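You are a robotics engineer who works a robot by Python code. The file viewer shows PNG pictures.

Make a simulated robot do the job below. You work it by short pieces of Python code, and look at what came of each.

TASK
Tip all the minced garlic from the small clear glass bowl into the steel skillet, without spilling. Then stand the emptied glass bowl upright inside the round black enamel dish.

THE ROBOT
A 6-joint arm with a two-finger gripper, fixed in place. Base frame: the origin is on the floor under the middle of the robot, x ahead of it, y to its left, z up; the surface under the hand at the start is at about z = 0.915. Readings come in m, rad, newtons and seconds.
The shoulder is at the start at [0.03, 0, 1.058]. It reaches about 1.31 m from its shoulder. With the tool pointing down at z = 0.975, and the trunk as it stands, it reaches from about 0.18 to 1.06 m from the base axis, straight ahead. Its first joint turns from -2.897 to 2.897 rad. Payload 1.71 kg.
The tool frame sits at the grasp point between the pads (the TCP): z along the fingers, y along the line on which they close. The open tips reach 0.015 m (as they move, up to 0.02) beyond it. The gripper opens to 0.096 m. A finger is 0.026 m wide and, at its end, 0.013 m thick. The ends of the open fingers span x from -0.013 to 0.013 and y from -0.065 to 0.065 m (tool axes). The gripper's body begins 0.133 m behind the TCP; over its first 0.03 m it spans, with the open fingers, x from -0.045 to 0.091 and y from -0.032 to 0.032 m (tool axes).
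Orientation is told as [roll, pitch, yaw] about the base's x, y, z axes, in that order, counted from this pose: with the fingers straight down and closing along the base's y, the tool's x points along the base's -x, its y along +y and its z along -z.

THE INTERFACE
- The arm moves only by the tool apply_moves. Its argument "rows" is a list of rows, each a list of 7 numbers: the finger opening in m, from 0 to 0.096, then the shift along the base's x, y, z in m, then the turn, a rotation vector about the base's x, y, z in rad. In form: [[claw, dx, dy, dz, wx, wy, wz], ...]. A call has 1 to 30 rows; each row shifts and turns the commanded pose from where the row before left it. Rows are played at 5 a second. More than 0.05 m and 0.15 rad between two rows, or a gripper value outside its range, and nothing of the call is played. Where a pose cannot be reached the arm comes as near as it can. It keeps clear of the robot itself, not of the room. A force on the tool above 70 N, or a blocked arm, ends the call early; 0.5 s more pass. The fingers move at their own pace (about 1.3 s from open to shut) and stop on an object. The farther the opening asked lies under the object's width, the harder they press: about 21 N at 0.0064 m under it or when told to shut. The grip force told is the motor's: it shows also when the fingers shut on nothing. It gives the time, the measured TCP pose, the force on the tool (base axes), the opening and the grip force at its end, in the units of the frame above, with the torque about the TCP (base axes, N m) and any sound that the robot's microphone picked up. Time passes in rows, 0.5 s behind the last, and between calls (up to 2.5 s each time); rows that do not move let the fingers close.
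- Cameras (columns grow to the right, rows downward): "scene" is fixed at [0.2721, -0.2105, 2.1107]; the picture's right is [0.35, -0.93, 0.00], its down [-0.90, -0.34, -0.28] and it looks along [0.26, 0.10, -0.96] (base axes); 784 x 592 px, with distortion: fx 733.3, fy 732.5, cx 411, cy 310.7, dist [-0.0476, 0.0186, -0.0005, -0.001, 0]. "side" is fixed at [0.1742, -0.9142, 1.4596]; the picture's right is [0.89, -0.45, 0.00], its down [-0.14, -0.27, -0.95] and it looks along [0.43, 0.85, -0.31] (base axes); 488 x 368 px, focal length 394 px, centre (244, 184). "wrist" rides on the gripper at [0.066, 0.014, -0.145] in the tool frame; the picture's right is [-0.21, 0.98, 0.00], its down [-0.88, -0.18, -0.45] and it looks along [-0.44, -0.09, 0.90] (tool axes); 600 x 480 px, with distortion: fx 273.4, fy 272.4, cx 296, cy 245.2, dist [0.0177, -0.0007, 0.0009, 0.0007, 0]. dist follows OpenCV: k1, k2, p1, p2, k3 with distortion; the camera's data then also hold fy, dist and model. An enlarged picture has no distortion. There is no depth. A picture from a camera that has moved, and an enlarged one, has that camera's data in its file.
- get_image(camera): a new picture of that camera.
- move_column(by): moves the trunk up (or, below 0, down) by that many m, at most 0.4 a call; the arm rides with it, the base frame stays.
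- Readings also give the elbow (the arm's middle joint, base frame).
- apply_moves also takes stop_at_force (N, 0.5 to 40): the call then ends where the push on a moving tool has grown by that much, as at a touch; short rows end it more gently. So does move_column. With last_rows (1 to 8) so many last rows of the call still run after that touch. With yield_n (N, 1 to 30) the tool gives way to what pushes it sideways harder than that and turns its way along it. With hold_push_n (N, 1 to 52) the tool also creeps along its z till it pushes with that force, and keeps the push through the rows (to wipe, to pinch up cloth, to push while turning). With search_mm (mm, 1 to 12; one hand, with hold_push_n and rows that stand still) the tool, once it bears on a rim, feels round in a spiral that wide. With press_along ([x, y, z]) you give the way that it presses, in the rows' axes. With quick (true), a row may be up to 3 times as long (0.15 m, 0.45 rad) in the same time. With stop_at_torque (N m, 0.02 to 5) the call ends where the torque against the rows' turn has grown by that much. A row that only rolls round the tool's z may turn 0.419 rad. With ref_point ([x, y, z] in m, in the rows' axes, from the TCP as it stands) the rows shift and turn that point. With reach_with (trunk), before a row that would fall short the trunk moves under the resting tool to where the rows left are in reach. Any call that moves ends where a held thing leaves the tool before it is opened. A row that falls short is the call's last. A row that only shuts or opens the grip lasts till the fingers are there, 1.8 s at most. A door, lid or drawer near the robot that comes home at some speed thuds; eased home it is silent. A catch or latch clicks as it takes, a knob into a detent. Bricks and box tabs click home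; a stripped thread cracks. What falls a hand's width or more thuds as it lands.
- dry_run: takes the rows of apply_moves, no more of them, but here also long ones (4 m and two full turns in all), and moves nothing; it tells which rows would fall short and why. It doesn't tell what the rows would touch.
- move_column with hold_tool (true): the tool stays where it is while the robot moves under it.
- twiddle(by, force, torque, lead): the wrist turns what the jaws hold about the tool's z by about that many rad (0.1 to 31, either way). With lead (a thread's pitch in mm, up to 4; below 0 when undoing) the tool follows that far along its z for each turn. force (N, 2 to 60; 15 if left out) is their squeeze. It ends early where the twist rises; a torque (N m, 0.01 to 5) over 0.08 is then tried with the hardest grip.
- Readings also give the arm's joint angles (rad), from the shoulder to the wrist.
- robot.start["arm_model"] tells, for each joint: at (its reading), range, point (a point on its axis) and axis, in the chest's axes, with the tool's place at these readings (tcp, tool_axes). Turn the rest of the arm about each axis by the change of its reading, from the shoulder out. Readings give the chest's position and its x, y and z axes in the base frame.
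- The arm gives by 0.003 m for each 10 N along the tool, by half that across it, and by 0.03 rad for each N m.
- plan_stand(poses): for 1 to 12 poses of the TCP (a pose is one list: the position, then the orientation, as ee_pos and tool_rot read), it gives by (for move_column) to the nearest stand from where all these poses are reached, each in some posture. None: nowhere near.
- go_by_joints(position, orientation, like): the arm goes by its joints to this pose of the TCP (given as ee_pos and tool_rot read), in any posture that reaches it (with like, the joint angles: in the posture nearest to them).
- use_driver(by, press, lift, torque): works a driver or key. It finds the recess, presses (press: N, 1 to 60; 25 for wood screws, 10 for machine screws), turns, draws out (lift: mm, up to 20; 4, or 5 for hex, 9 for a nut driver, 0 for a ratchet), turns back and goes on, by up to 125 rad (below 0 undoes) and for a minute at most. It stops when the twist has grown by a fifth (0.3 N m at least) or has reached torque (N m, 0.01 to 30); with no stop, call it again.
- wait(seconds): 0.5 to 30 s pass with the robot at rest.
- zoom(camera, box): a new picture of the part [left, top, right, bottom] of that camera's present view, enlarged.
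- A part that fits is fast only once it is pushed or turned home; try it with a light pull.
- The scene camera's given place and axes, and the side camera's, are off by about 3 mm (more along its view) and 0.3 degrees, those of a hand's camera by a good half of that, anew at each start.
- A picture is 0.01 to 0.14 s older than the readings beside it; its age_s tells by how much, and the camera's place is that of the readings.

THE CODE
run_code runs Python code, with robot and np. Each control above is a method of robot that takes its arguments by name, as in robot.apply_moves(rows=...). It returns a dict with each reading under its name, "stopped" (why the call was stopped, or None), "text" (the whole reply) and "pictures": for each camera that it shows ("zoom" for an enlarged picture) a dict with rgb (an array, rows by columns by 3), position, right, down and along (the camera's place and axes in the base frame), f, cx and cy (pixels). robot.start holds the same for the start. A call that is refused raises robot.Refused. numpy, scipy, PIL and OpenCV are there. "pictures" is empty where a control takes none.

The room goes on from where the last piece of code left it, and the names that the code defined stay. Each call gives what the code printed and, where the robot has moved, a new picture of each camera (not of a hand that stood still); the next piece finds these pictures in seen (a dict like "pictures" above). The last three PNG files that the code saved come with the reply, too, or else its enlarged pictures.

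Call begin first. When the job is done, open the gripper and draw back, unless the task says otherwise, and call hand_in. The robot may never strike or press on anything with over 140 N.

Request:
begin()

```text
The code runs in /workdir/runs/start0.
clock: 0.0
ee_pos: [0.5768, 0.1117, 1.2467]
tool_rot: [-0.001, 0.001, -0.001]
force: [-0.4, -0.2, 0.0]
torque: [0.02, 0.01, -0.02]
opening: 0.0961
gripper_force: 0.1
joint angles: [-0.209, -0.045, 0.0, 1.679, -0.003, 1.557, 0.209]
elbow: [0.0101, -0.0038, 1.5588]
trunk travel left (down, up): [-0.225, 0.165]
chest position: [0.0165, 0.0004, 1.0567]
chest axes: [[0.9999, -0.0002, -0.0156], [0.0002, 1.0, 0.0], [0.0156, 0.0, 0.9999]]
at 0 s; pictures: scene, wrist, side
```

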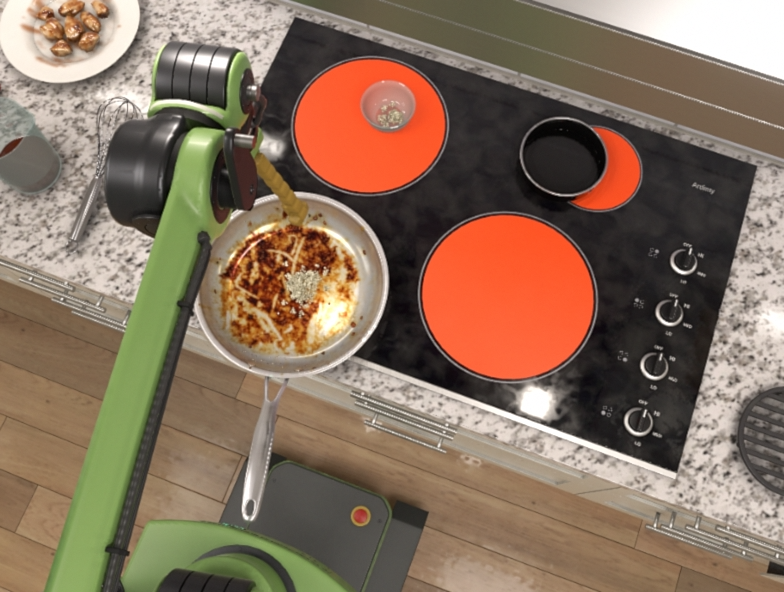

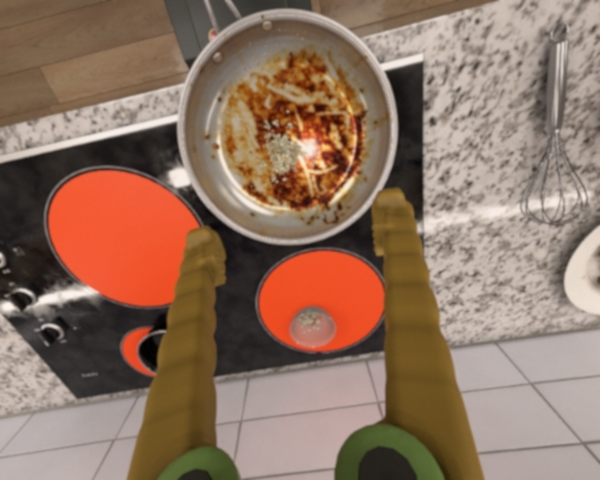

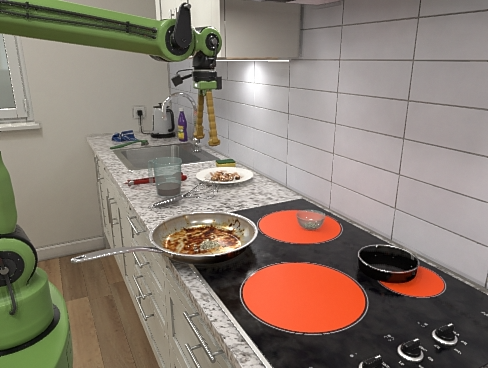

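```python
import cv2, json
from PIL import Image
print({k:(v if k not in('pictures',) else list(v.keys())) for k,v in robot.start.items()})
for c,p in robot.start['pictures'].items():
    print(c,{k:v for k,v in p.items() if k!='rgb'})
z1=robot.zoom(camera='scene',box=[340,60,440,150])
z2=robot.zoom(camera='side',box=[275,190,345,245])
z3=robot.zoom(camera='wrist',box=[270,290,360,365])
for z in (z1,z2,z3):
    print({k:(v if k!='rgb' else v.shape) for k,v in z['pictures']['zoom'].items()})
```

```text
{'stopped': None, 'text': 'clock: 0.0\nee_pos: [0.5768, 0.1117, 1.2467]\ntool_rot: [-0.001, 0.001, -0.001]\nforce: [-0.4, -0.2, 0.0]\ntorque: [0.02, 0.01, -0.02]\nopening: 0.0961\ngripper_force: 0.1\njoint angles: [-0.209, -0.045, 0.0, 1.679, -0.003, 1.557, 0.209]\nelbow: [0.0101, -0.0038, 1.5588]\ntrunk travel left (down, up): [-0.225, 0.165]\nchest position: [0.0165, 0.0004, 1.0567]\nchest axes: [[0.9999, -0.0002, -0.0156], [0.0002, 1.0, 0.0], [0.0156, 0.0, 0.9999]]', 'clock': 0.0, 'ee_pos': [0.5768, 0.1117, 1.2467], 'tool_rot': [-0.001, 0.001, -0.001], 'force': [-0.4, -0.2, 0.0], 'torque': [0.02, 0.01, -0.02], 'opening': 0.0961, 'gripper_force': 0.1, 'joint angles': [-0.209, -0.045, 0.0, 1.679, -0.003, 1.557, 0.209], 'elbow': [0.0101, -0.0038, 1.5588], 'trunk travel left (down, up)': [-0.225, 0.165], 'chest position': [0.0165, 0.0004, 1.0567], 'chest axes': [[0.9999, -0.0002, -0.0156], [0.0002, 1.0, 0.0], [0.0156, 0.0, 0.9999]], 'pictures': ['scene', 'wrist', 'side'], 'arm_model': {'at': [-0.20874, -0.04468, 0.0, 1.67848, -0.00279, 1.55648, 0.20892], 'range': [[-2.86234, 2.86234], [-0.90757, 1.46608], [0.0, 0.0], [0.48869, 2.9147], [-2.86234, 2.86234], [-2.00713, 2.00713], [-3.00197, 3.00197]], 'point': [[0.0162, 0.0, -0.1774], [0.0135, 0.0, 0.0006], [0.0046, -0.0014,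 0.1501], [-0.0161, -0.0047, 0.4989], [0.4328, 0.0903, 0.4564], [0.5306, 0.111, 0.4579], [0.5325, 0.1111, 0.393]], 'axis': [[0.0156, 0.0, -0.9999], [0.0, 0.0, 0.0], [0.0, 0.0, 0.0], [0.0, 0.0, 0.0], [0.9782, 0.2073, 0.0153], [-0.2072, 0.9783, -0.0059], [0.0302, 0.0003, -0.9996]], 'slides': [False, False, False, False, False, False, False], 'tcp': [0.5382, 0.1111, 0.2061], 'tool_axes': [[-0.9996, 0.0001, -0.0302], [0.0001, 1.0, 0.0003], [0.0302, 0.0003, -0.9996]]}}
scene {'position': array([ 0.2721, -0.2105,  2.1107]), 'right': array([ 0.3548, -0.9349,  0.    ]), 'down': array([-0.8984, -0.3409, -0.2767]), 'along': array([ 0.2587,  0.0982, -0.961 ]), 'f': 733.3, 'cx': 411.0, 'cy': 310.7, 'fy': 732.5, 'dist': array([-0.0476,  0.0186, -0.0005, -0.001 ,  0.    ]), 'model': 'radial', 'age_s': 0.059}
wrist {'position': array([0.5137, 0.1256, 1.3912]), 'right': array([2.051e-01, 9.787e-01, 1.000e-04]), 'down': array([ 0.8772, -0.1839,  0.4435]), 'along': array([ 0.4342, -0.0908, -0.8963]), 'f': 273.4, 'cx': 296.0, 'cy': 245.2, 'fy': 272.4, 'dist': array([ 0.0177, -0.0007,  0.0009,  0.0007,  0.    ]), 'model': 'radial', 'age_s': 0.02}
side {'position': array([ 0.1742, -0.9142,  1.4596]), 'right': array([ 0.8917, -0.4527,  0.    ]), 'down': array([-0.1389, -0.2736, -0.9518]), 'along': array([ 0.4309,  0.8487, -0.3068]), 'f': 394.3, 'cx': 244.0, 'cy': 184.0, 'age_s': 0.076}
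{'position': array([ 0.2721, -0.2105,  2.1107]), 'right': array([ 0.3548, -0.9349,  0.    ]), 'down': array([-0.8984, -0.3409, -0.2767]), 'along': array([ 0.2587,  0.0982, -0.961 ]), 'f': 4763.9, 'cx': 528.4, 'cy': 1638.5, 'age_s': 0.059, 'rgb': (591, 784, 3)}
{'position': array([ 0.1742, -0.9142,  1.4596]), 'right': array([ 0.8917, -0.4527,  0.    ]), 'down': array([-0.1389, -0.2736, -0.9518]), 'along': array([ 0.4309,  0.8487, -0.3068]), 'f': 2637.9, 'cx': -197.6, 'cy': -40.1, 'age_s': 0.076, 'rgb': (368, 488, 3)}
{'position': array([0.5137, 0.1256, 1.3912]), 'right': array([2.051e-01, 9.787e-01, 1.000e-04]), 'down': array([ 0.8772, -0.1839,  0.4435]), 'along': array([ 0.4342, -0.0908, -0.8963]), 'f': 1749.1, 'cx': 178.9, 'cy': -286.9, 'age_s': 0.02, 'rgb': (479, 600, 3)}
at 0 s; pictures: 002_zoom.png, 003_zoom.png, 004_zoom.png
```

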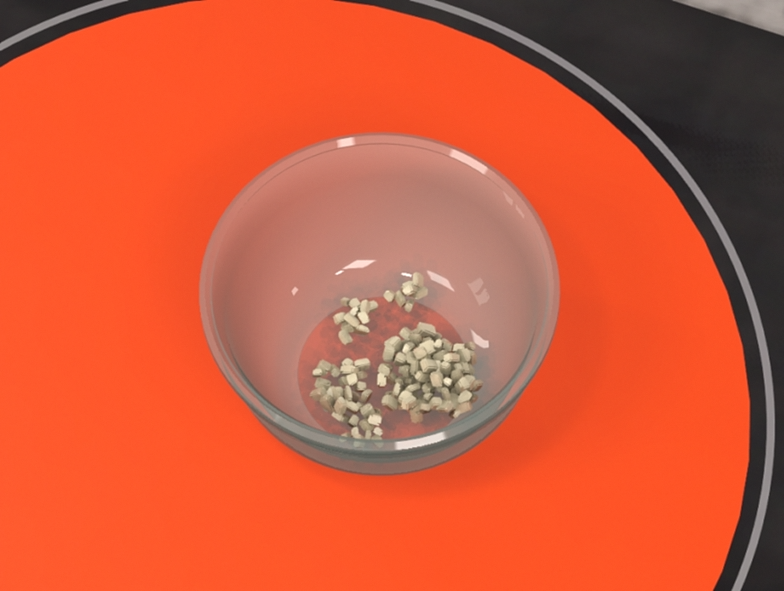

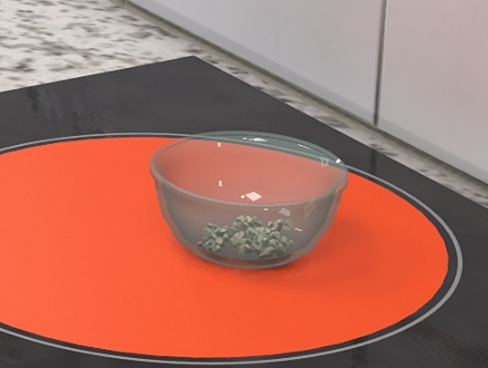

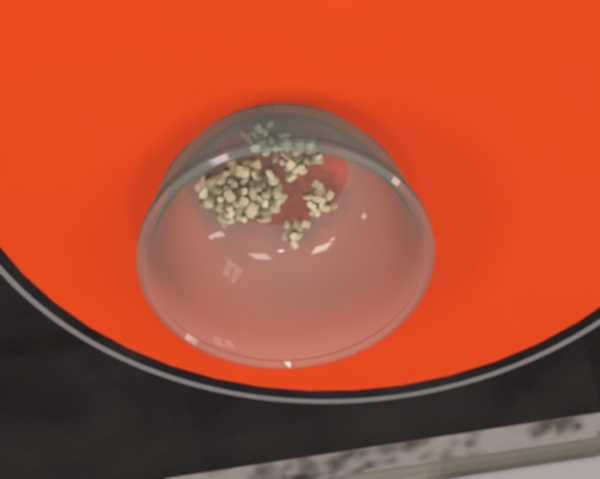

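```python
Z={}
Z['b_scene']=z1['pictures']['zoom'];Z['b_side']=z2['pictures']['zoom'];Z['b_wrist']=z3['pictures']['zoom']
Z['s_scene']=robot.zoom(camera='scene',box=[170,180,420,390])['pictures']['zoom']
Z['d_scene']=robot.zoom(camera='scene',box=[500,100,650,220])['pictures']['zoom']
Z['d_side']=robot.zoom(camera='side',box=[345,230,455,310])['pictures']['zoom']
```

```text
at 0 s; pictures: 005_zoom.png, 006_zoom.png, 007_zoom.png
```

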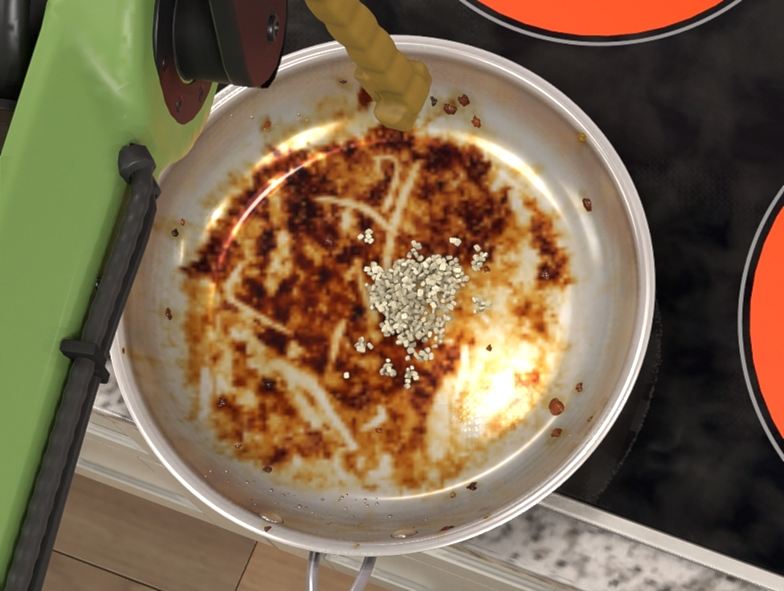

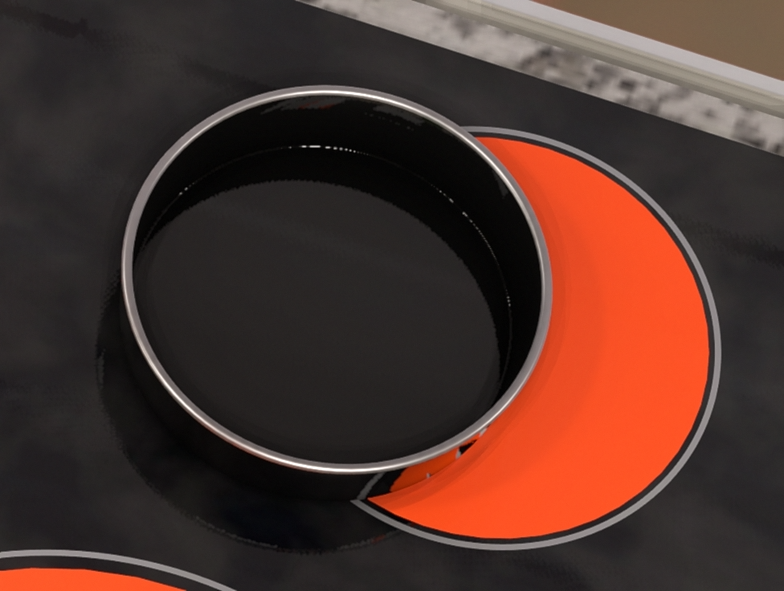

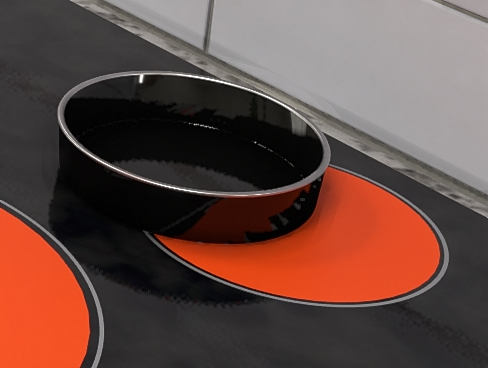

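```python
Z['s_side']=robot.zoom(camera='side',box=[140,190,270,280])['pictures']['zoom']
Z['s_wrist']=robot.zoom(camera='wrist',box=[140,0,440,260])['pictures']['zoom']
Z['w_side']=robot.zoom(camera='side',box=[140,0,330,160])['pictures']['zoom']
```

```text
at 0 s; pictures: 008_zoom.png, 009_zoom.png, 010_zoom.png
```

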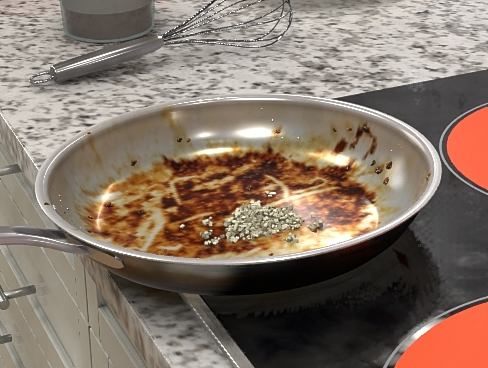

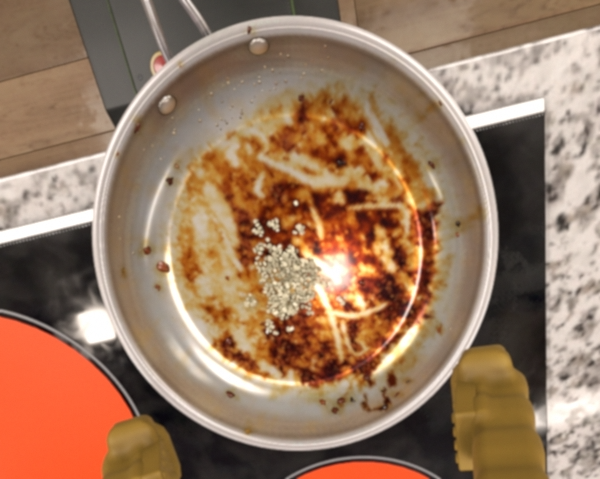

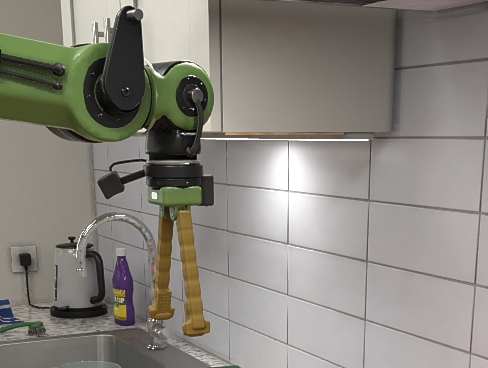

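```python
from scipy.optimize import least_squares
from scipy.spatial.transform import Rotation as Rot
def ray(p,u,v):
    if 'dist' in p and p['dist'] is not None:
        K=np.array([[p['f'],0,p['cx']],[0,p.get('fy',p['f']),p['cy']],[0,0,1]])
        xy=cv2.undistortPoints(np.array([[[u,v]]],float),K,np.array(p['dist'],float))[0,0]
    else:
        xy=((u-p['cx'])/p['f'],(v-p['cy'])/p.get('fy',p['f']))
    d=np.array(p['along'])+xy[0]*np.array(p['right'])+xy[1]*np.array(p['down'])
    return np.array(p['position']),d/np.linalg.norm(d)
def onz(p,u,v,z):
    o,d=ray(p,u,v);return o+d*(z-o[2])/d[2]
def proj(p,P):
    P=np.atleast_2d(P)-np.array(p['position'])
    c=np.stack([P@p['right'],P@p['down'],P@p['along']],1)
    K=np.array([[p['f'],0,p['cx']],[0,p.get('fy',p['f']),p['cy']],[0,0,1]])
    d=np.array(p['dist'],float) if p.get('dist') is not None else np.zeros(5)
    return cv2.projectPoints(c,np.zeros(3),np.zeros(3),K,d)[0][:,0]
def tri(obs):
    A=np.zeros((3,3));b=np.zeros(3);L=[]
    for p,u,v in obs:
        o,d=ray(p,u,v);M=np.eye(3)-np.outer(d,d);A+=M;b+=M@o;L.append((o,M))
    X=np.linalg.solve(A,b);return X,[np.linalg.norm(M@(X-o)) for o,M in L]
def fitcirc(obs,x0):
    def res(x):
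        t=np.linspace(0,2*np.pi,2000);r=[]
        C=np.stack([x[0]+x[3]*np.cos(t),x[1]+x[3]*np.sin(t),x[2]+0*t],1)
        for p,pts in obs:
            for u,v in pts:
                o,d=ray(p,u,v);q=C-o;e=np.linalg.norm(q-np.outer(q@d,d),axis=1);i=e.argmin()
                P=onz(p,u,v,x[2]);s=np.sign(np.hypot(P[0]-x[0],P[1]-x[1])-x[3])
                r.append(s*e[i])
        return np.array(r)
    s=least_squares(res,x0,diff_step=1e-3);return s.x,np.round(s.fun*1000,1)
bowl=fitcirc([(Z['b_scene'],[(199,290),(380,132),(560,290),(380,452),(250,183),(510,183),(250,400),(510,400)]),
 (Z['b_side'],[(150,167),(349,173),(250,131),(250,207)]),
 (Z['b_wrist'],[(137,255),(436,250),(287,369),(287,139)])],[0.78,0.0,0.96,0.05])
print('bowl',bowl)
dish=fitcirc([(Z['d_scene'],[(121,275),(330,85),(551,285),(340,474)]),(Z['d_side'],[(58,112),(331,153),(160,71),(230,197)])],[0.8,-0.3,0.96,0.08])
print('dish',dish)
sk=fitcirc([(Z['s_scene'],[(655,290),(400,35),(380,556),(112,350)]),(Z['s_side'],[(35,190),(441,168),(250,96),(220,265)]),(Z['s_wrist'],[(92,240),(498,240),(300,15),(300,450)])],[0.55,0.05,0.96,0.15])
print('sk',sk)
S=robot.start['pictures']
print('cooktop corner',tri([(S['scene'],295,17),(Z['b_side'],194,56)]))
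print('bowl bottom',tri([(Z['b_scene'],385,372),(Z['b_side'],252,247),(Z['b_wrist'],280,172)]))
print('garlic in skillet',tri([(Z['s_scene'],415,298),(Z['s_side'],260,222),(Z['s_wrist'],284,280)]))
```

```text
bowl (array([0.92800855, 0.07936992, 0.95627523, 0.04946562]), array([ 2.7,  1.5, -2.5, -1. ,  2.5, -1.1,  0.2, -2.8, -0.8,  1.3, -1.1,
        1.8,  3.9, -4.8,  0.1,  0.5]))
dish (array([ 0.308714  , -0.354923  ,  0.95665745,  0.63951914]), array([ -4.9,  68.1,  16.5, -64.9, -25.9,  18.6,  21. , -30. ]))
sk (array([0.55862848, 0.10631324, 0.96235825, 0.16048034]), array([-3.1,  1.4,  0.3,  3.4,  0.6, -0.7, -1.9, -0.2,  2.3, -3. , -2.5,
        2.4]))
cooktop corner (array([1.07536183, 0.33442732, 0.90666573]), [np.float64(0.0019547288384078347), np.float64(0.0019547288384075133)])
bowl bottom (array([0.93059852, 0.07792687, 0.91169592]), [np.float64(0.004726620827717007), np.float64(0.002386851147464719), np.float64(0.003210488358877557)])
garlic in skillet (array([0.56902308, 0.09393783, 0.92039261]), [np.float64(0.005552413857844212), np.float64(0.0020807286506383726), np.float64(0.00513418769272774)])
at 0 s; pictures: none, as the robot has not moved
```

```python
dish=fitcirc([(Z['d_scene'],[(121,275),(330,85),(551,285),(340,474)]),(Z['d_side'],[(58,112),(331,153),(160,71),(230,197)])],list(onz(Z['d_scene'],336,280,0.955))+[0.078])
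print('dish',dish)
Z['h_side']=robot.zoom(camera='side',box=[240,0,488,150])['pictures']['zoom']
Z['h_scene']=robot.zoom(camera='scene',box=[330,0,784,300])['pictures']['zoom']
for u,v in [(400,30),(600,95),(780,155),(560,0),(780,72)]:
    print((u,v),[np.round(onz(S['scene'],u,v,z),3) for z in (0.915,1.5,1.6,1.7)])
for u,v in [(345,4),(300,58),(487,265)]:
    o,d=ray(S['side'],u,v);print((u,v),[np.round(o+d*(x-o[0])/d[0],3) for x in (0.8,1.0,1.12)])
print(robot.start['arm_model'])
```

```text
dish (array([ 0.94935239, -0.24341061,  0.94505873,  0.07810891]), array([ 0.2, -0.1, -0.5,  0.4, -0.5,  0.3,  0.5,  0.1]))
(400, 30) [array([1.112, 0.13 , 0.915]), array([ 0.701, -0.036,  1.5  ]), array([ 0.631, -0.065,  1.6  ]), array([ 0.56 , -0.093,  1.7  ])]
(600, 95) [array([ 1.112, -0.27 ,  0.915]), array([ 0.701, -0.241,  1.5  ]), array([ 0.631, -0.236,  1.6  ]), array([ 0.561, -0.231,  1.7  ])]
(780, 155) [array([ 1.112, -0.616,  0.915]), array([ 0.701, -0.418,  1.5  ]), array([ 0.631, -0.384,  1.6  ]), array([ 0.561, -0.35 ,  1.7  ])]
(560, 0) [array([ 1.289, -0.137,  0.915]), array([ 0.791, -0.173,  1.5  ]), array([ 0.706, -0.179,  1.6  ]), array([ 0.621, -0.185,  1.7  ])]
(780, 72) [array([ 1.286, -0.578,  0.915]), array([ 0.79 , -0.398,  1.5  ]), array([ 0.705, -0.368,  1.6  ]), array([ 0.62 , -0.337,  1.7  ])]
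(345, 4) [array([ 0.8  , -0.172,  1.57 ]), array([1.   , 0.066, 1.606]), array([1.12 , 0.208, 1.627])]
(300, 58) [array([ 0.8  , -0.008,  1.457]), array([1.   , 0.282, 1.456]), array([1.12 , 0.456, 1.455])]
(487, 265) [array([ 0.8  , -0.577,  1.129]), array([ 1.   , -0.469,  1.024]), array([ 1.12 , -0.404,  0.96 ])]
{'at': [-0.20874, -0.04468, 0.0, 1.67848, -0.00279, 1.55648, 0.20892], 'range': [[-2.86234, 2.86234], [-0.90757, 1.46608], [0.0, 0.0], [0.48869, 2.9147], [-2.86234, 2.86234], [-2.00713, 2.00713], [-3.00197, 3.00197]], 'point': [[0.0162, 0.0, -0.1774], [0.0135, 0.0, 0.0006], [0.0046, -0.0014, 0.1501], [-0.0161, -0.0047, 0.4989], [0.4328, 0.0903, 0.4564], [0.5306, 0.111, 0.4579], [0.5325, 0.1111, 0.393]], 'axis': [[0.0156, 0.0, -0.9999], [0.0, 0.0, 0.0], [0.0, 0.0, 0.0], [0.0, 0.0, 0.0], [0.9782, 0.2073, 0.0153], [-0.2072, 0.9783, -0.0059], [0.0302, 0.0003, -0.9996]], 'slides': [False, False, False, False, False, False, False], 'tcp': [0.5382, 0.1111, 0.2061], 'tool_axes': [[-0.9996, 0.0001, -0.0302], [0.0001, 1.0, 0.0003], [0.0302, 0.0003, -0.9996]]}
at 0 s; pictures: 011_zoom.png, 012_zoom.png
```

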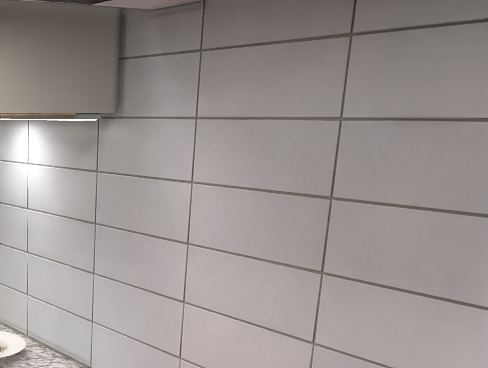

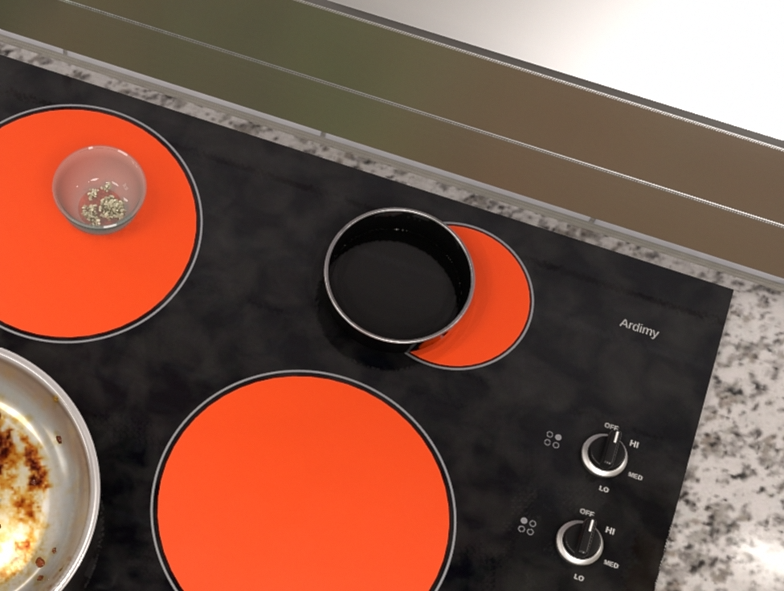

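```python
R0=np.diag([-1.,1,-1])
def Rof(rpy): return Rot.from_euler('xyz',rpy).as_matrix()@R0
def rpyof(R): return Rot.from_matrix(R@R0).as_euler('xyz')
st={'p':np.array(robot.start['ee_pos']),'R':Rof(robot.start['tool_rot']),'g':0.096}
def upd(r,show=True):
    st['p']=np.array(r['ee_pos']);st['R']=Rof(r['tool_rot']);st['r']=r
    if show: print({k:r.get(k) for k in ('stopped','clock','ee_pos','tool_rot','force','torque','opening','gripper_force','joint angles','elbow','chest position')}, [l for l in r['text'].split('\n') if 'sound' in l.lower() or 'short' in l.lower() or 'heard' in l.lower()])
    return r
def mkrows(p0,Ra,p1,Rb,g,v=0.03,w=0.1,ease=True):
    dp=np.array(p1)-p0;rv=Rot.from_matrix(Rb@Ra.T).as_rotvec()
    n=max(np.linalg.norm(dp)/v,np.linalg.norm(rv)/w)
    if ease and n>1:
        N=int(np.ceil(n))+2; wts=np.ones(N);wts[0]=wts[-1]=0.35
        if N>4: wts[1]=wts[-2]=0.75
    else:
        N=max(1,int(np.ceil(n)));wts=np.ones(N)
    wts=wts/wts.sum()
    return [[g]+list(dp*k)+list(rv*k) for k in wts]
def play(rows,show=True,**kw):
    for i in range(0,len(rows),30):
        r=robot.apply_moves(rows=[[float(x) for x in q] for q in rows[i:i+30]],**kw);upd(r,show)
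        if r['stopped']: break
    return r
def go(p,R=None,g=None,v=0.03,w=0.1,show=True,**kw):
    if R is None:R=st['R']
    if g is None:g=st['g']
    st['g']=g
    return play(mkrows(st['p'],st['R'],p,R,g,v,w),show,**kw)
def dry(poses,g=0.03):
    p,R=st['p'],st['R'];rows=[]
    for p1,R1 in poses:
        rows.append([g]+[float(x) for x in np.array(p1)-p]+[float(x) for x in Rot.from_matrix(R1@R.T).as_rotvec()]);p,R=np.array(p1),R1
    r=robot.dry_run(rows=rows);print(r['text']);return r
r=go([0.58,0.11,1.09],R0,g=0.006)
print(r['text'])
zz=robot.zoom(camera='side',box=[130,90,290,230])
zz=robot.zoom(camera='wrist',box=[200,150,400,330])
```

```text
{'stopped': None, 'clock': 2.8, 'ee_pos': [0.5775, 0.1089, 1.0906], 'tool_rot': [0.0, 0.006, 0.0], 'force': [-0.1, -0.3, -0.2], 'torque': [0.0, 0.0, -0.02], 'opening': 0.0055, 'gripper_force': 0.1, 'joint angles': [-0.204, 0.052, 0.0, 2.032, -0.002, 1.56, 0.202], 'elbow': [0.0549, 0.0055, 1.5576], 'chest position': [0.0164, 0.0004, 1.0567]} []
clock: 2.8
ee_pos: [0.5775, 0.1089, 1.0906]
tool_rot: [0.0, 0.006, 0.0]
force: [-0.1, -0.3, -0.2]
torque: [0.0, 0.0, -0.02]
opening: 0.0055
gripper_force: 0.1
joint angles: [-0.204, 0.052, 0.0, 2.032, -0.002, 1.56, 0.202]
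elbow: [0.0549, 0.0055, 1.5576]
joints allow a turn about the tool's z of: [2.793, -3.142]
trunk travel left (down, up): [-0.225, 0.165]
chest position: [0.0164, 0.0004, 1.0567]
chest axes: [[0.9999, -0.0002, -0.0154], [0.0002, 1.0, 0.0], [0.0154, 0.0, 0.9999]]
at 3 s; pictures: scene, wrist, side, 014_zoom.png, 015_zoom.png
```

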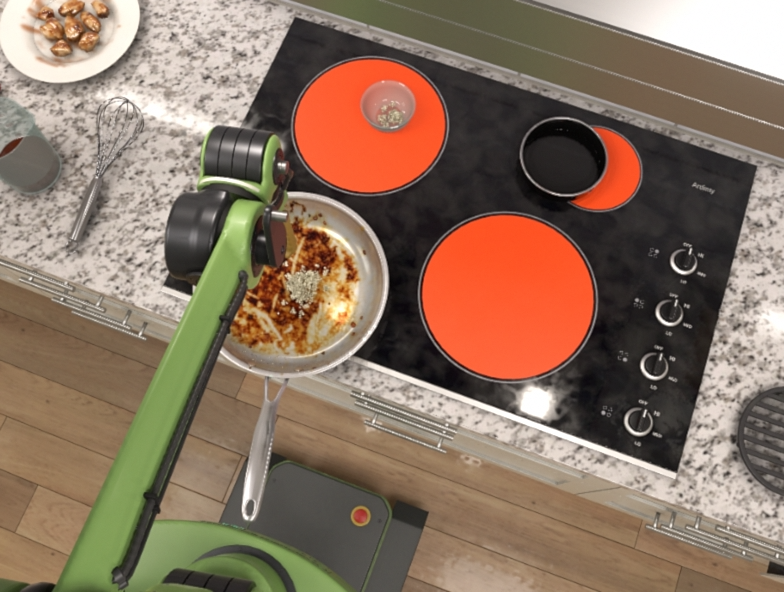

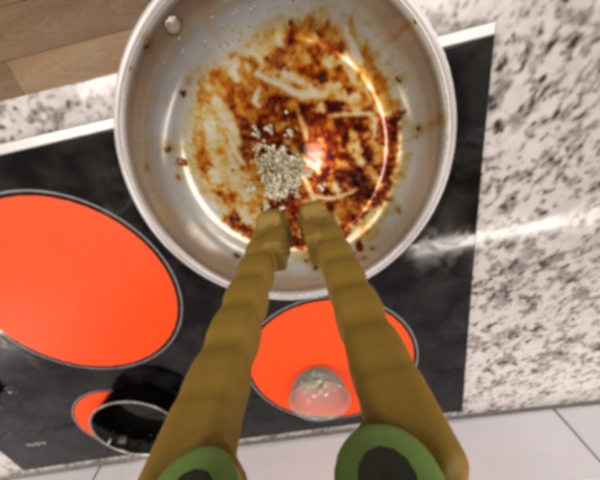

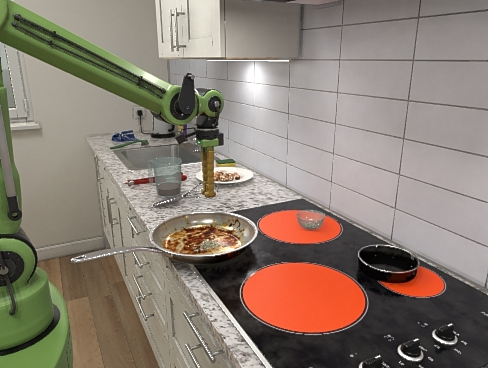

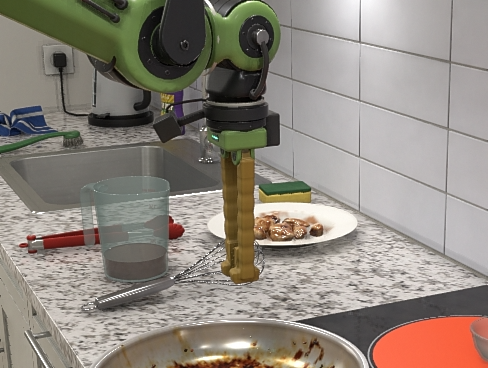

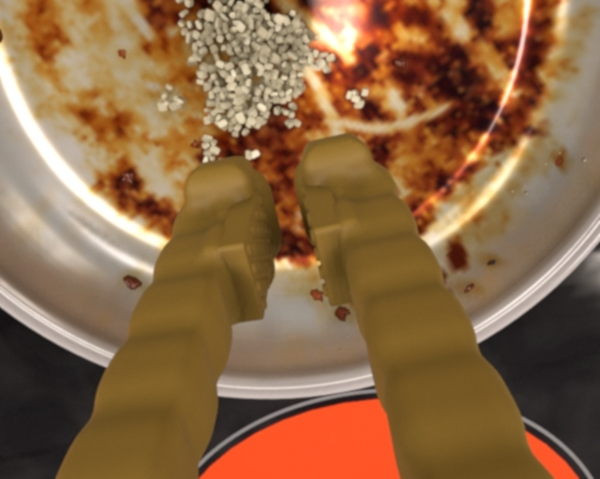

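```python
def Rx(a):return Rot.from_euler('x',a,degrees=True).as_matrix()
def Ry(a):return Rot.from_euler('y',a,degrees=True).as_matrix()
def Rz(a):return Rot.from_euler('z',a,degrees=True).as_matrix()
Rv=Rz(-90)@R0
def Rgrasp(f,gam): return Ry(-f)@Rx(-gam)@Rv
print(np.round(Rgrasp(16,35),3))
r=go([0.70,-0.05,1.08],Rv,g=0.006)
Rg=Rgrasp(16,35)
dry([([0.885,0.08,1.03],Rg),([0.885,0.08,0.945],Rg),([0.885,0.08,1.03],Rg),([0.53,0.12,1.03],Rg),([0.53,0.12,1.03],Rx(60)@Rg),([0.53,0.12,1.03],Rx(125)@Rg),([0.53,0.12,1.05],Rx(140)@Rg),([0.53,0.12,1.05],Rg),([0.905,-0.243,1.03],Rg),([0.905,-0.243,0.945],Rg)])
u,v=proj(S['side'],st['p'])[0];print(u,v)
Z['f_side']=robot.zoom(camera='side',box=[int(u-45),int(v-55),int(u+45),int(v+15)])['pictures']['zoom']
print(proj(Z['f_side'],[st['p'],st['p']+[0,0,-0.015],st['p']+[0.013,0,0]]))
```

```text
[[ 0.158  0.961  0.226]
 [ 0.819  0.    -0.574]
 [-0.551  0.276 -0.787]]
{'stopped': None, 'clock': 6.7, 'ee_pos': [0.701, -0.0507, 1.0787], 'tool_rot': [0.001, -0.003, -1.567], 'force': [-0.3, 0.5, -0.5], 'torque': [0.03, 0.02, -0.03], 'opening': 0.0055, 'gripper_force': 0.1, 'joint angles': [0.075, 0.276, 0.0, 2.012, -0.002, 1.555, 1.494], 'elbow': [0.1625, -0.0107, 1.5388], 'chest position': [0.0166, 0.0002, 1.0567]} []
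would fall short: row 7, 8 (row 7: joint 3 at its end (1 is at the shoulder); short by 0.018 m and 0.262 rad; another posture of the arm reaches the last pose; with reach_with the robot looks for a place from which the rows are in reach)
272.8722402050266 203.4509514436046
[[248.56415179 291.54205418]
 [247.91825293 318.47227754]
 [269.97723864 287.55501386]]
at 7 s; pictures: scene, wrist, side, 019_zoom.png
```

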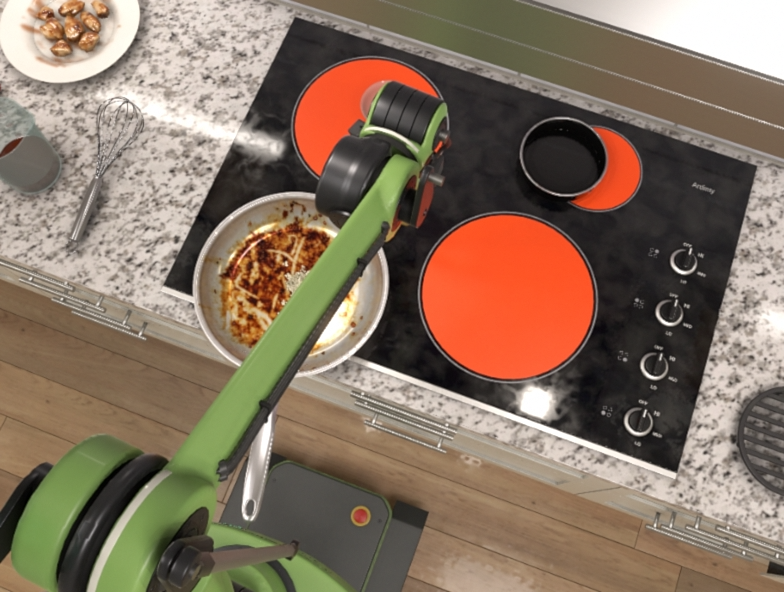

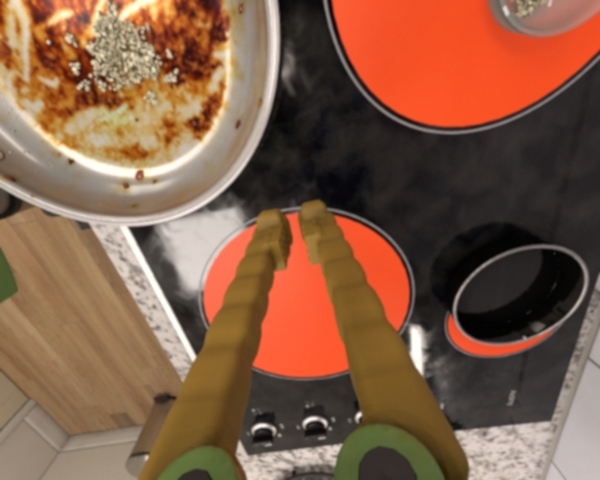

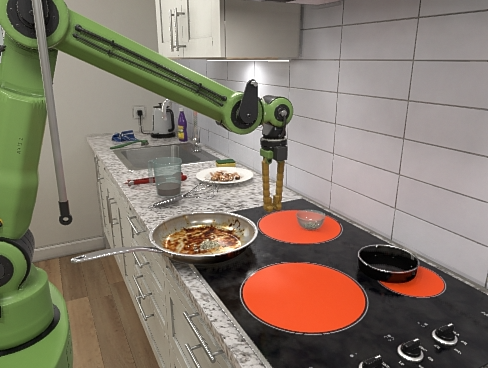

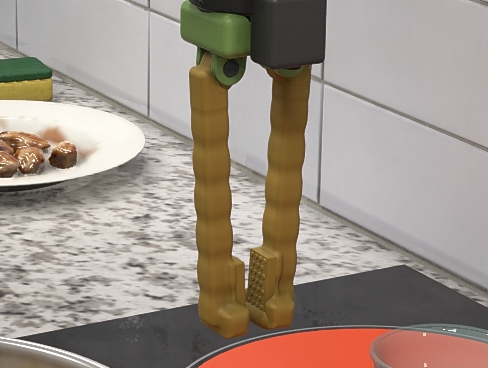

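```python
V={}
r=go([0.925,0.06,1.04],Rv,g=0.096)
V['a']=robot.get_image(camera='wrist')['pictures']['wrist']
u,v=proj(V['a'],[0.928,0.079,0.945])[0];print(u,v)
V['az']=robot.zoom(camera='wrist',box=[int(u-90),int(v-72),int(u+90),int(v+72)])['pictures']['zoom']
r=go([0.925,0.09,1.02],Rx(-40)@Rv,g=0.096)
V['b']=robot.get_image(camera='wrist')['pictures']['wrist']
u,v=proj(V['b'],[0.928,0.079,0.94])[0];print(u,v)
V['bz']=robot.zoom(camera='wrist',box=[int(u-90),int(v-72),int(u+90),int(v+72)])['pictures']['zoom']
```

```text
{'stopped': None, 'clock': 9.4, 'ee_pos': [0.925, 0.0612, 1.0397], 'tool_rot': [-0.003, -0.009, -1.578], 'force': [1.0, 0.0, -0.5], 'torque': [0.01, 0.05, -0.01], 'opening': 0.0953, 'gripper_force': 0.1, 'joint angles': [-0.072, 0.731, 0.0, 1.841, -0.009, 1.559, 1.649], 'elbow': [0.3648, 0.0233, 1.4324], 'chest position': [0.0168, 0.0004, 1.0567]} []
294.9807084554513 172.1385514620266
{'stopped': None, 'clock': 11.8, 'ee_pos': [0.9257, 0.0902, 1.0191], 'tool_rot': [0.004, -0.694, -1.573], 'force': [0.5, -0.1, 0.2], 'torque': [0.01, -0.01, -0.05], 'opening': 0.0953, 'gripper_force': 0.0, 'joint angles': [-0.279, 0.855, 0.0, 1.916, -0.677, 1.733, 1.798], 'elbow': [0.393, 0.1017, 1.3829], 'chest position': [0.0168, 0.0005, 1.0567]} []
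285.6815931584734 146.28061874028532
at 12 s; pictures: scene, wrist, side, 023_zoom.png, 026_zoom.png
```

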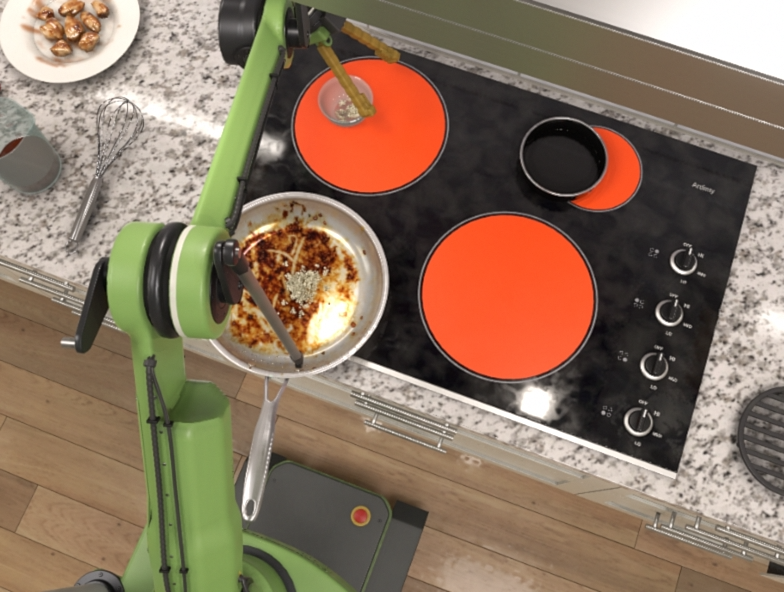

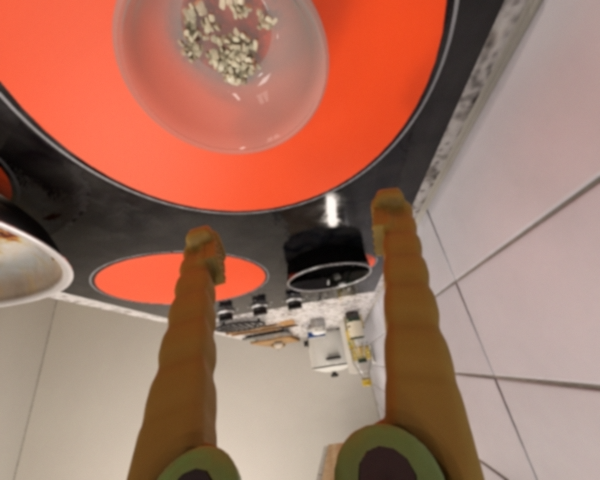

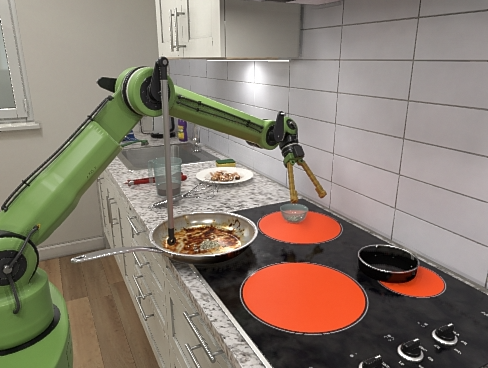

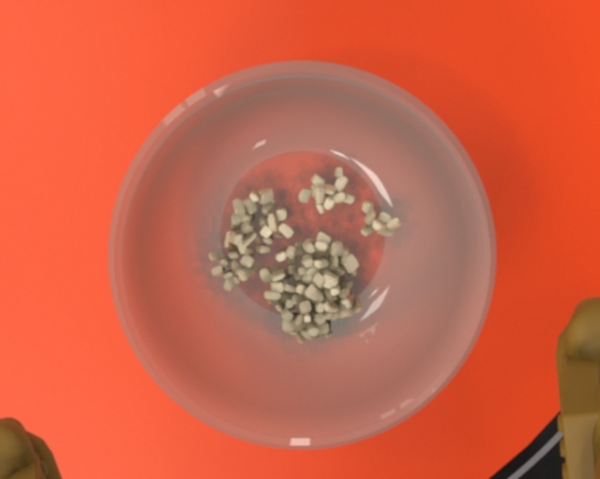

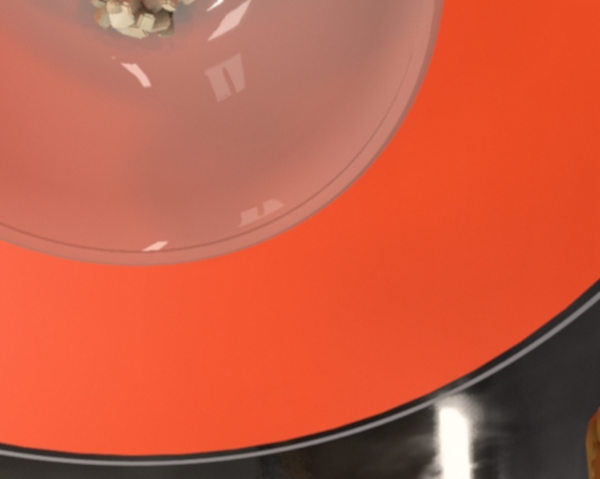

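```python
print(st['r']['text'])
s0=seen['scene']
r=robot.wait(seconds=2);upd(r)
s1=robot.get_image(camera='scene')['pictures']['scene']
print('diff',np.abs(s1['rgb'].astype(int)-s0['rgb']).reshape(-1,3).mean(), np.abs(s1['rgb'].astype(int)-s0['rgb'])[70:135,310:420].mean())
print('rod end',tri([(s1,298,362),(seen['side'],171,243)]),'rod top',tri([(s1,232,252),(seen['side'],163,62)]))
print('handle tip',tri([(s1,248,518),(seen['side'],72,260)]))
print('bowl now',onz(s1,346,99,0.956))
Z['b2_scene']=robot.zoom(camera='scene',box=[290,50,430,155])['pictures']['zoom']
Z['b2_side']=robot.zoom(camera='side',box=[255,175,345,245])['pictures']['zoom']
Z['rod']=robot.zoom(camera='side',box=[60,170,270,300])['pictures']['zoom']
```

```text
clock: 11.8
ee_pos: [0.9257, 0.0902, 1.0191]
tool_rot: [0.004, -0.694, -1.573]
force: [0.5, -0.1, 0.2]
torque: [0.01, -0.01, -0.05]
opening: 0.0953
gripper_force: 0.0
joint angles: [-0.279, 0.855, 0.0, 1.916, -0.677, 1.733, 1.798]
elbow: [0.393, 0.1017, 1.3829]
joints allow a turn about the tool's z of: [1.222, -4.712]
trunk travel left (down, up): [-0.225, 0.165]
chest position: [0.0168, 0.0005, 1.0567]
chest axes: [[0.9999, -0.0001, -0.0159], [0.0001, 1.0, -0.0001], [0.0159, 0.0001, 0.9999]]
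{'stopped': None, 'clock': 14.2, 'ee_pos': [0.9258, 0.0901, 1.0191], 'tool_rot': [0.004, -0.694, -1.572], 'force': [0.1, 0.1, 0.6], 'torque': [-0.02, -0.03, 0.04], 'opening': 0.0953, 'gripper_force': 0.2, 'joint angles': [-0.279, 0.855, 0.0, 1.916, -0.677, 1.733, 1.798], 'elbow': [0.393, 0.1017, 1.3829], 'chest position': [0.0168, 0.0004, 1.0567]} []
diff 0.8430792080345652 0.8446620046620047
rod end (array([0.43592599, 0.04174834, 0.97796474]), [np.float64(0.000963822031131196), np.float64(0.0009638220311309954)]) rod top (array([0.44433181, 0.03954182, 1.44816603]), [np.float64(1.0318305190040589e-07), np.float64(1.031830518653567e-07)])
handle tip (array([0.18949962, 0.01362423, 1.00159477]), [np.float64(0.0011518781576833489), np.float64(0.0011518781576833744)])
bowl now [0.91156449 0.15682455 0.956     ]
at 14 s; pictures: scene, wrist, side, 030_zoom.png, 031_zoom.png, 032_zoom.png
```

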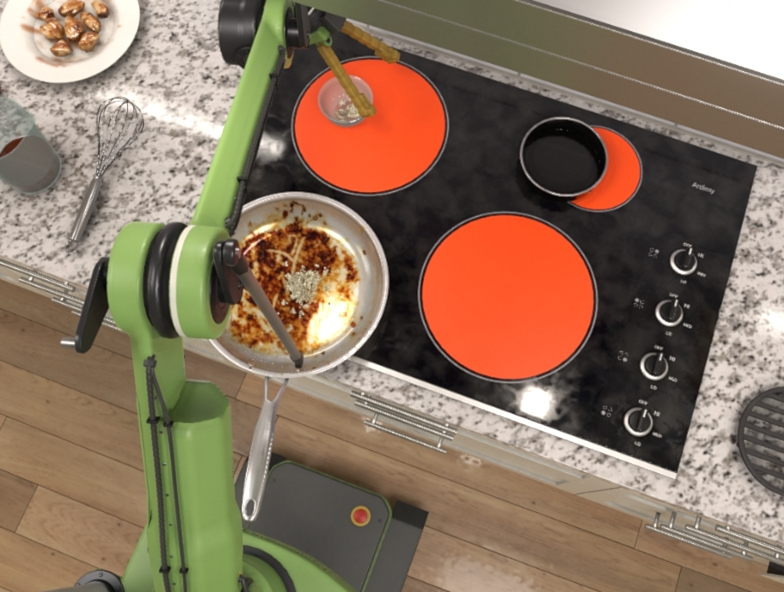

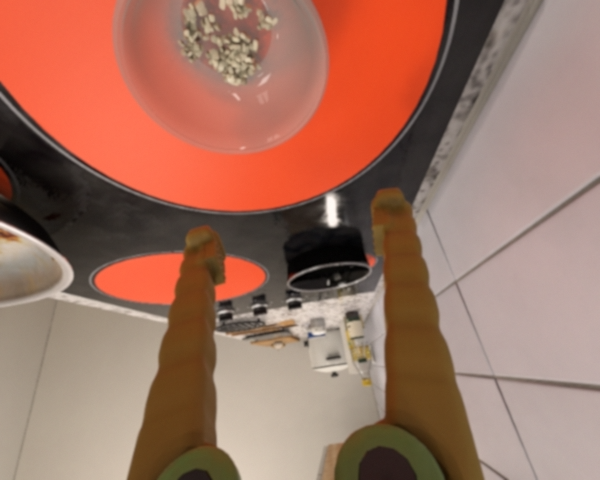

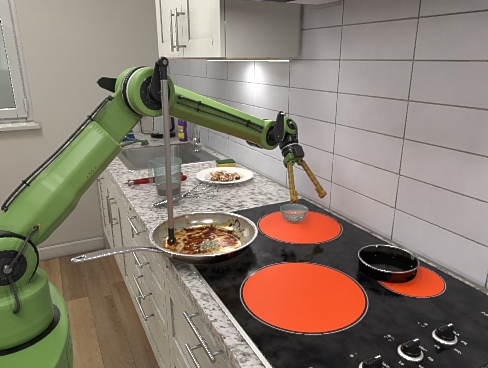

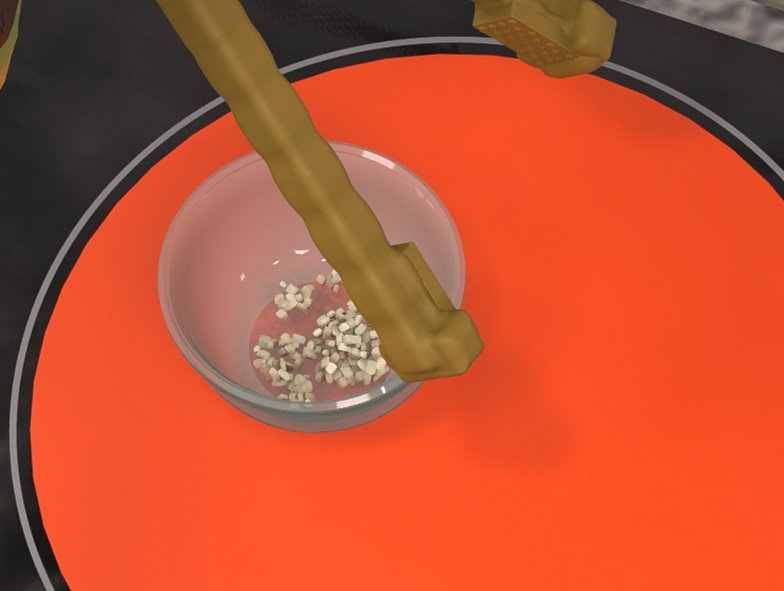

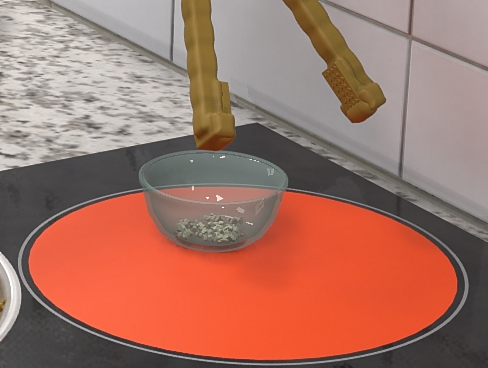

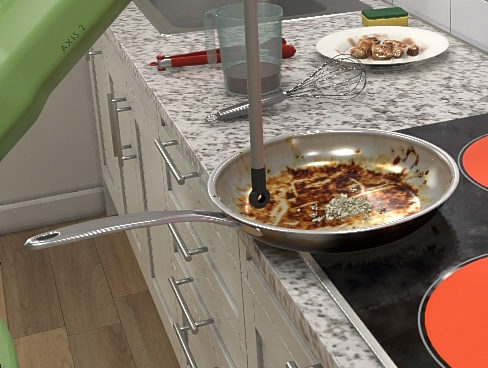

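```python
r=go([0.925,0.09,1.06],st['R'])
r=upd(robot.move_column(by=0.12,hold_tool=True))
r=go([0.912,0.14,1.05],Rv,g=0.096)
V['c']=robot.get_image(camera='wrist')['pictures']['wrist']
u,v=proj(V['c'],[0.912,0.157,0.945])[0];print(u,v)
V['cz']=robot.zoom(camera='wrist',box=[int(u-80),int(v-64),int(u+80),int(v+64)])['pictures']['zoom']
```

```text
{'stopped': None, 'clock': 15.5, 'ee_pos': [0.9256, 0.0911, 1.0609], 'tool_rot': [0.004, -0.694, -1.572], 'force': [0.0, 0.2, -0.1], 'torque': [0.01, 0.03, -0.02], 'opening': 0.0953, 'gripper_force': 0.0, 'joint angles': [-0.279, 0.826, 0.0, 1.85, -0.677, 1.733, 1.798], 'elbow': [0.381, 0.1014, 1.3964], 'chest position': [0.0168, 0.0005, 1.0567]} []
{'stopped': None, 'clock': 17.8, 'ee_pos': [0.9247, 0.0905, 1.0601], 'tool_rot': [0.004, -0.694, -1.572], 'force': [0.1, -0.2, -0.3], 'torque': [-0.01, 0.01, -0.04], 'opening': 0.0953, 'gripper_force': 0.1, 'joint angles': [-0.279, 0.923, 0.0, 2.039, -0.677, 1.733, 1.798], 'elbow': [0.4097, 0.1111, 1.4725], 'chest position': [0.0195, 0.0002, 1.1747]} []
{'stopped': None, 'clock': 20.0, 'ee_pos': [0.9122, 0.1394, 1.0498], 'tool_rot': [-0.003, -0.003, -1.567], 'force': [-0.5, 0.7, 0.5], 'torque': [-0.04, -0.01, -0.02], 'opening': 0.0953, 'gripper_force': 0.1, 'joint angles': [-0.161, 0.806, 0.0, 2.028, -0.003, 1.559, 1.73], 'elbow': [0.3849, 0.0569, 1.5221], 'chest position': [0.0194, 0.0003, 1.1747]} []
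293.1325747312075 171.53775004105174
at 20 s; pictures: scene, wrist, side, 038_zoom.png
```

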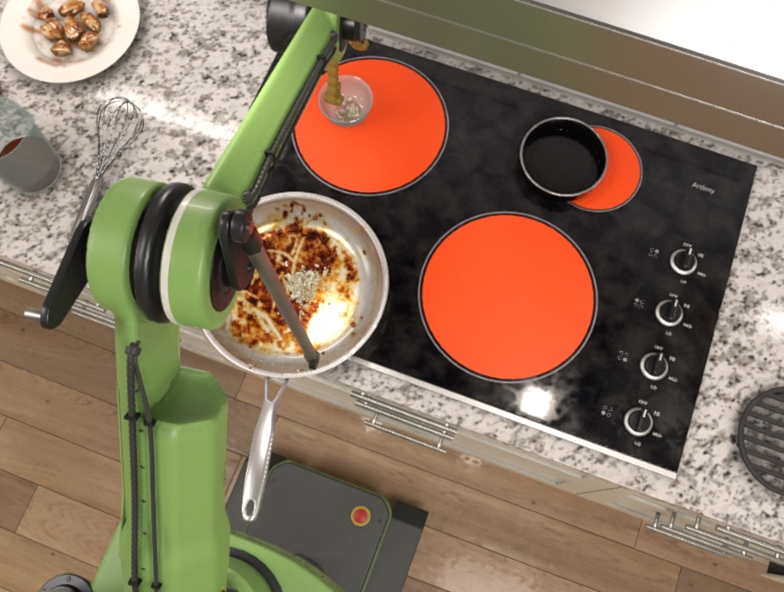

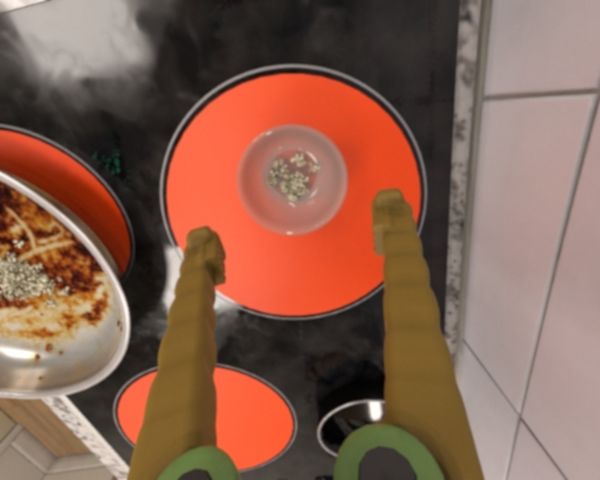

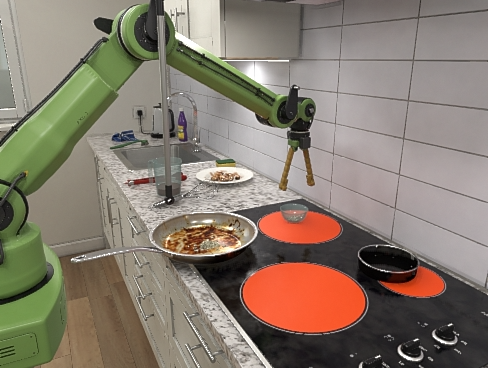

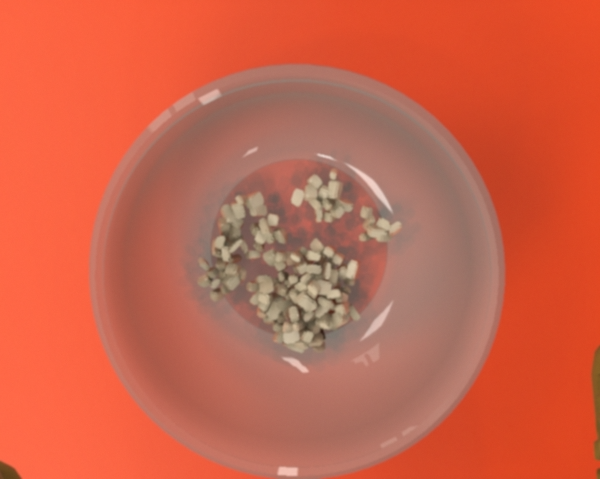

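```python
Z['green']=robot.zoom(camera='wrist',box=[60,120,160,200])['pictures']['zoom']
r=go([0.912,0.225,1.01],Rx(-38)@Rv,g=0.096)
V['d']=robot.get_image(camera='wrist')['pictures']['wrist']
u,v=proj(V['d'],[0.912,0.157,0.94])[0];print(u,v)
V['dz']=robot.zoom(camera='wrist',box=[int(u-80),int(v-64),int(u+80),int(v+64)])['pictures']['zoom']
```

```text
{'stopped': None, 'clock': 22.2, 'ee_pos': [0.9117, 0.225, 1.0121], 'tool_rot': [-0.003, -0.661, -1.566], 'force': [0.3, 0.3, -0.5], 'torque': [0.02, -0.03, 0.01], 'opening': 0.0953, 'gripper_force': 0.0, 'joint angles': [-0.415, 1.035, 0.0, 2.032, -0.623, 1.81, 1.911], 'elbow': [0.4249, 0.1693, 1.4295], 'chest position': [0.0196, 0.0001, 1.1747]} []
298.4451143889884 201.99231842958642
at 22 s; pictures: scene, wrist, side, 040_zoom.png, 043_zoom.png
```

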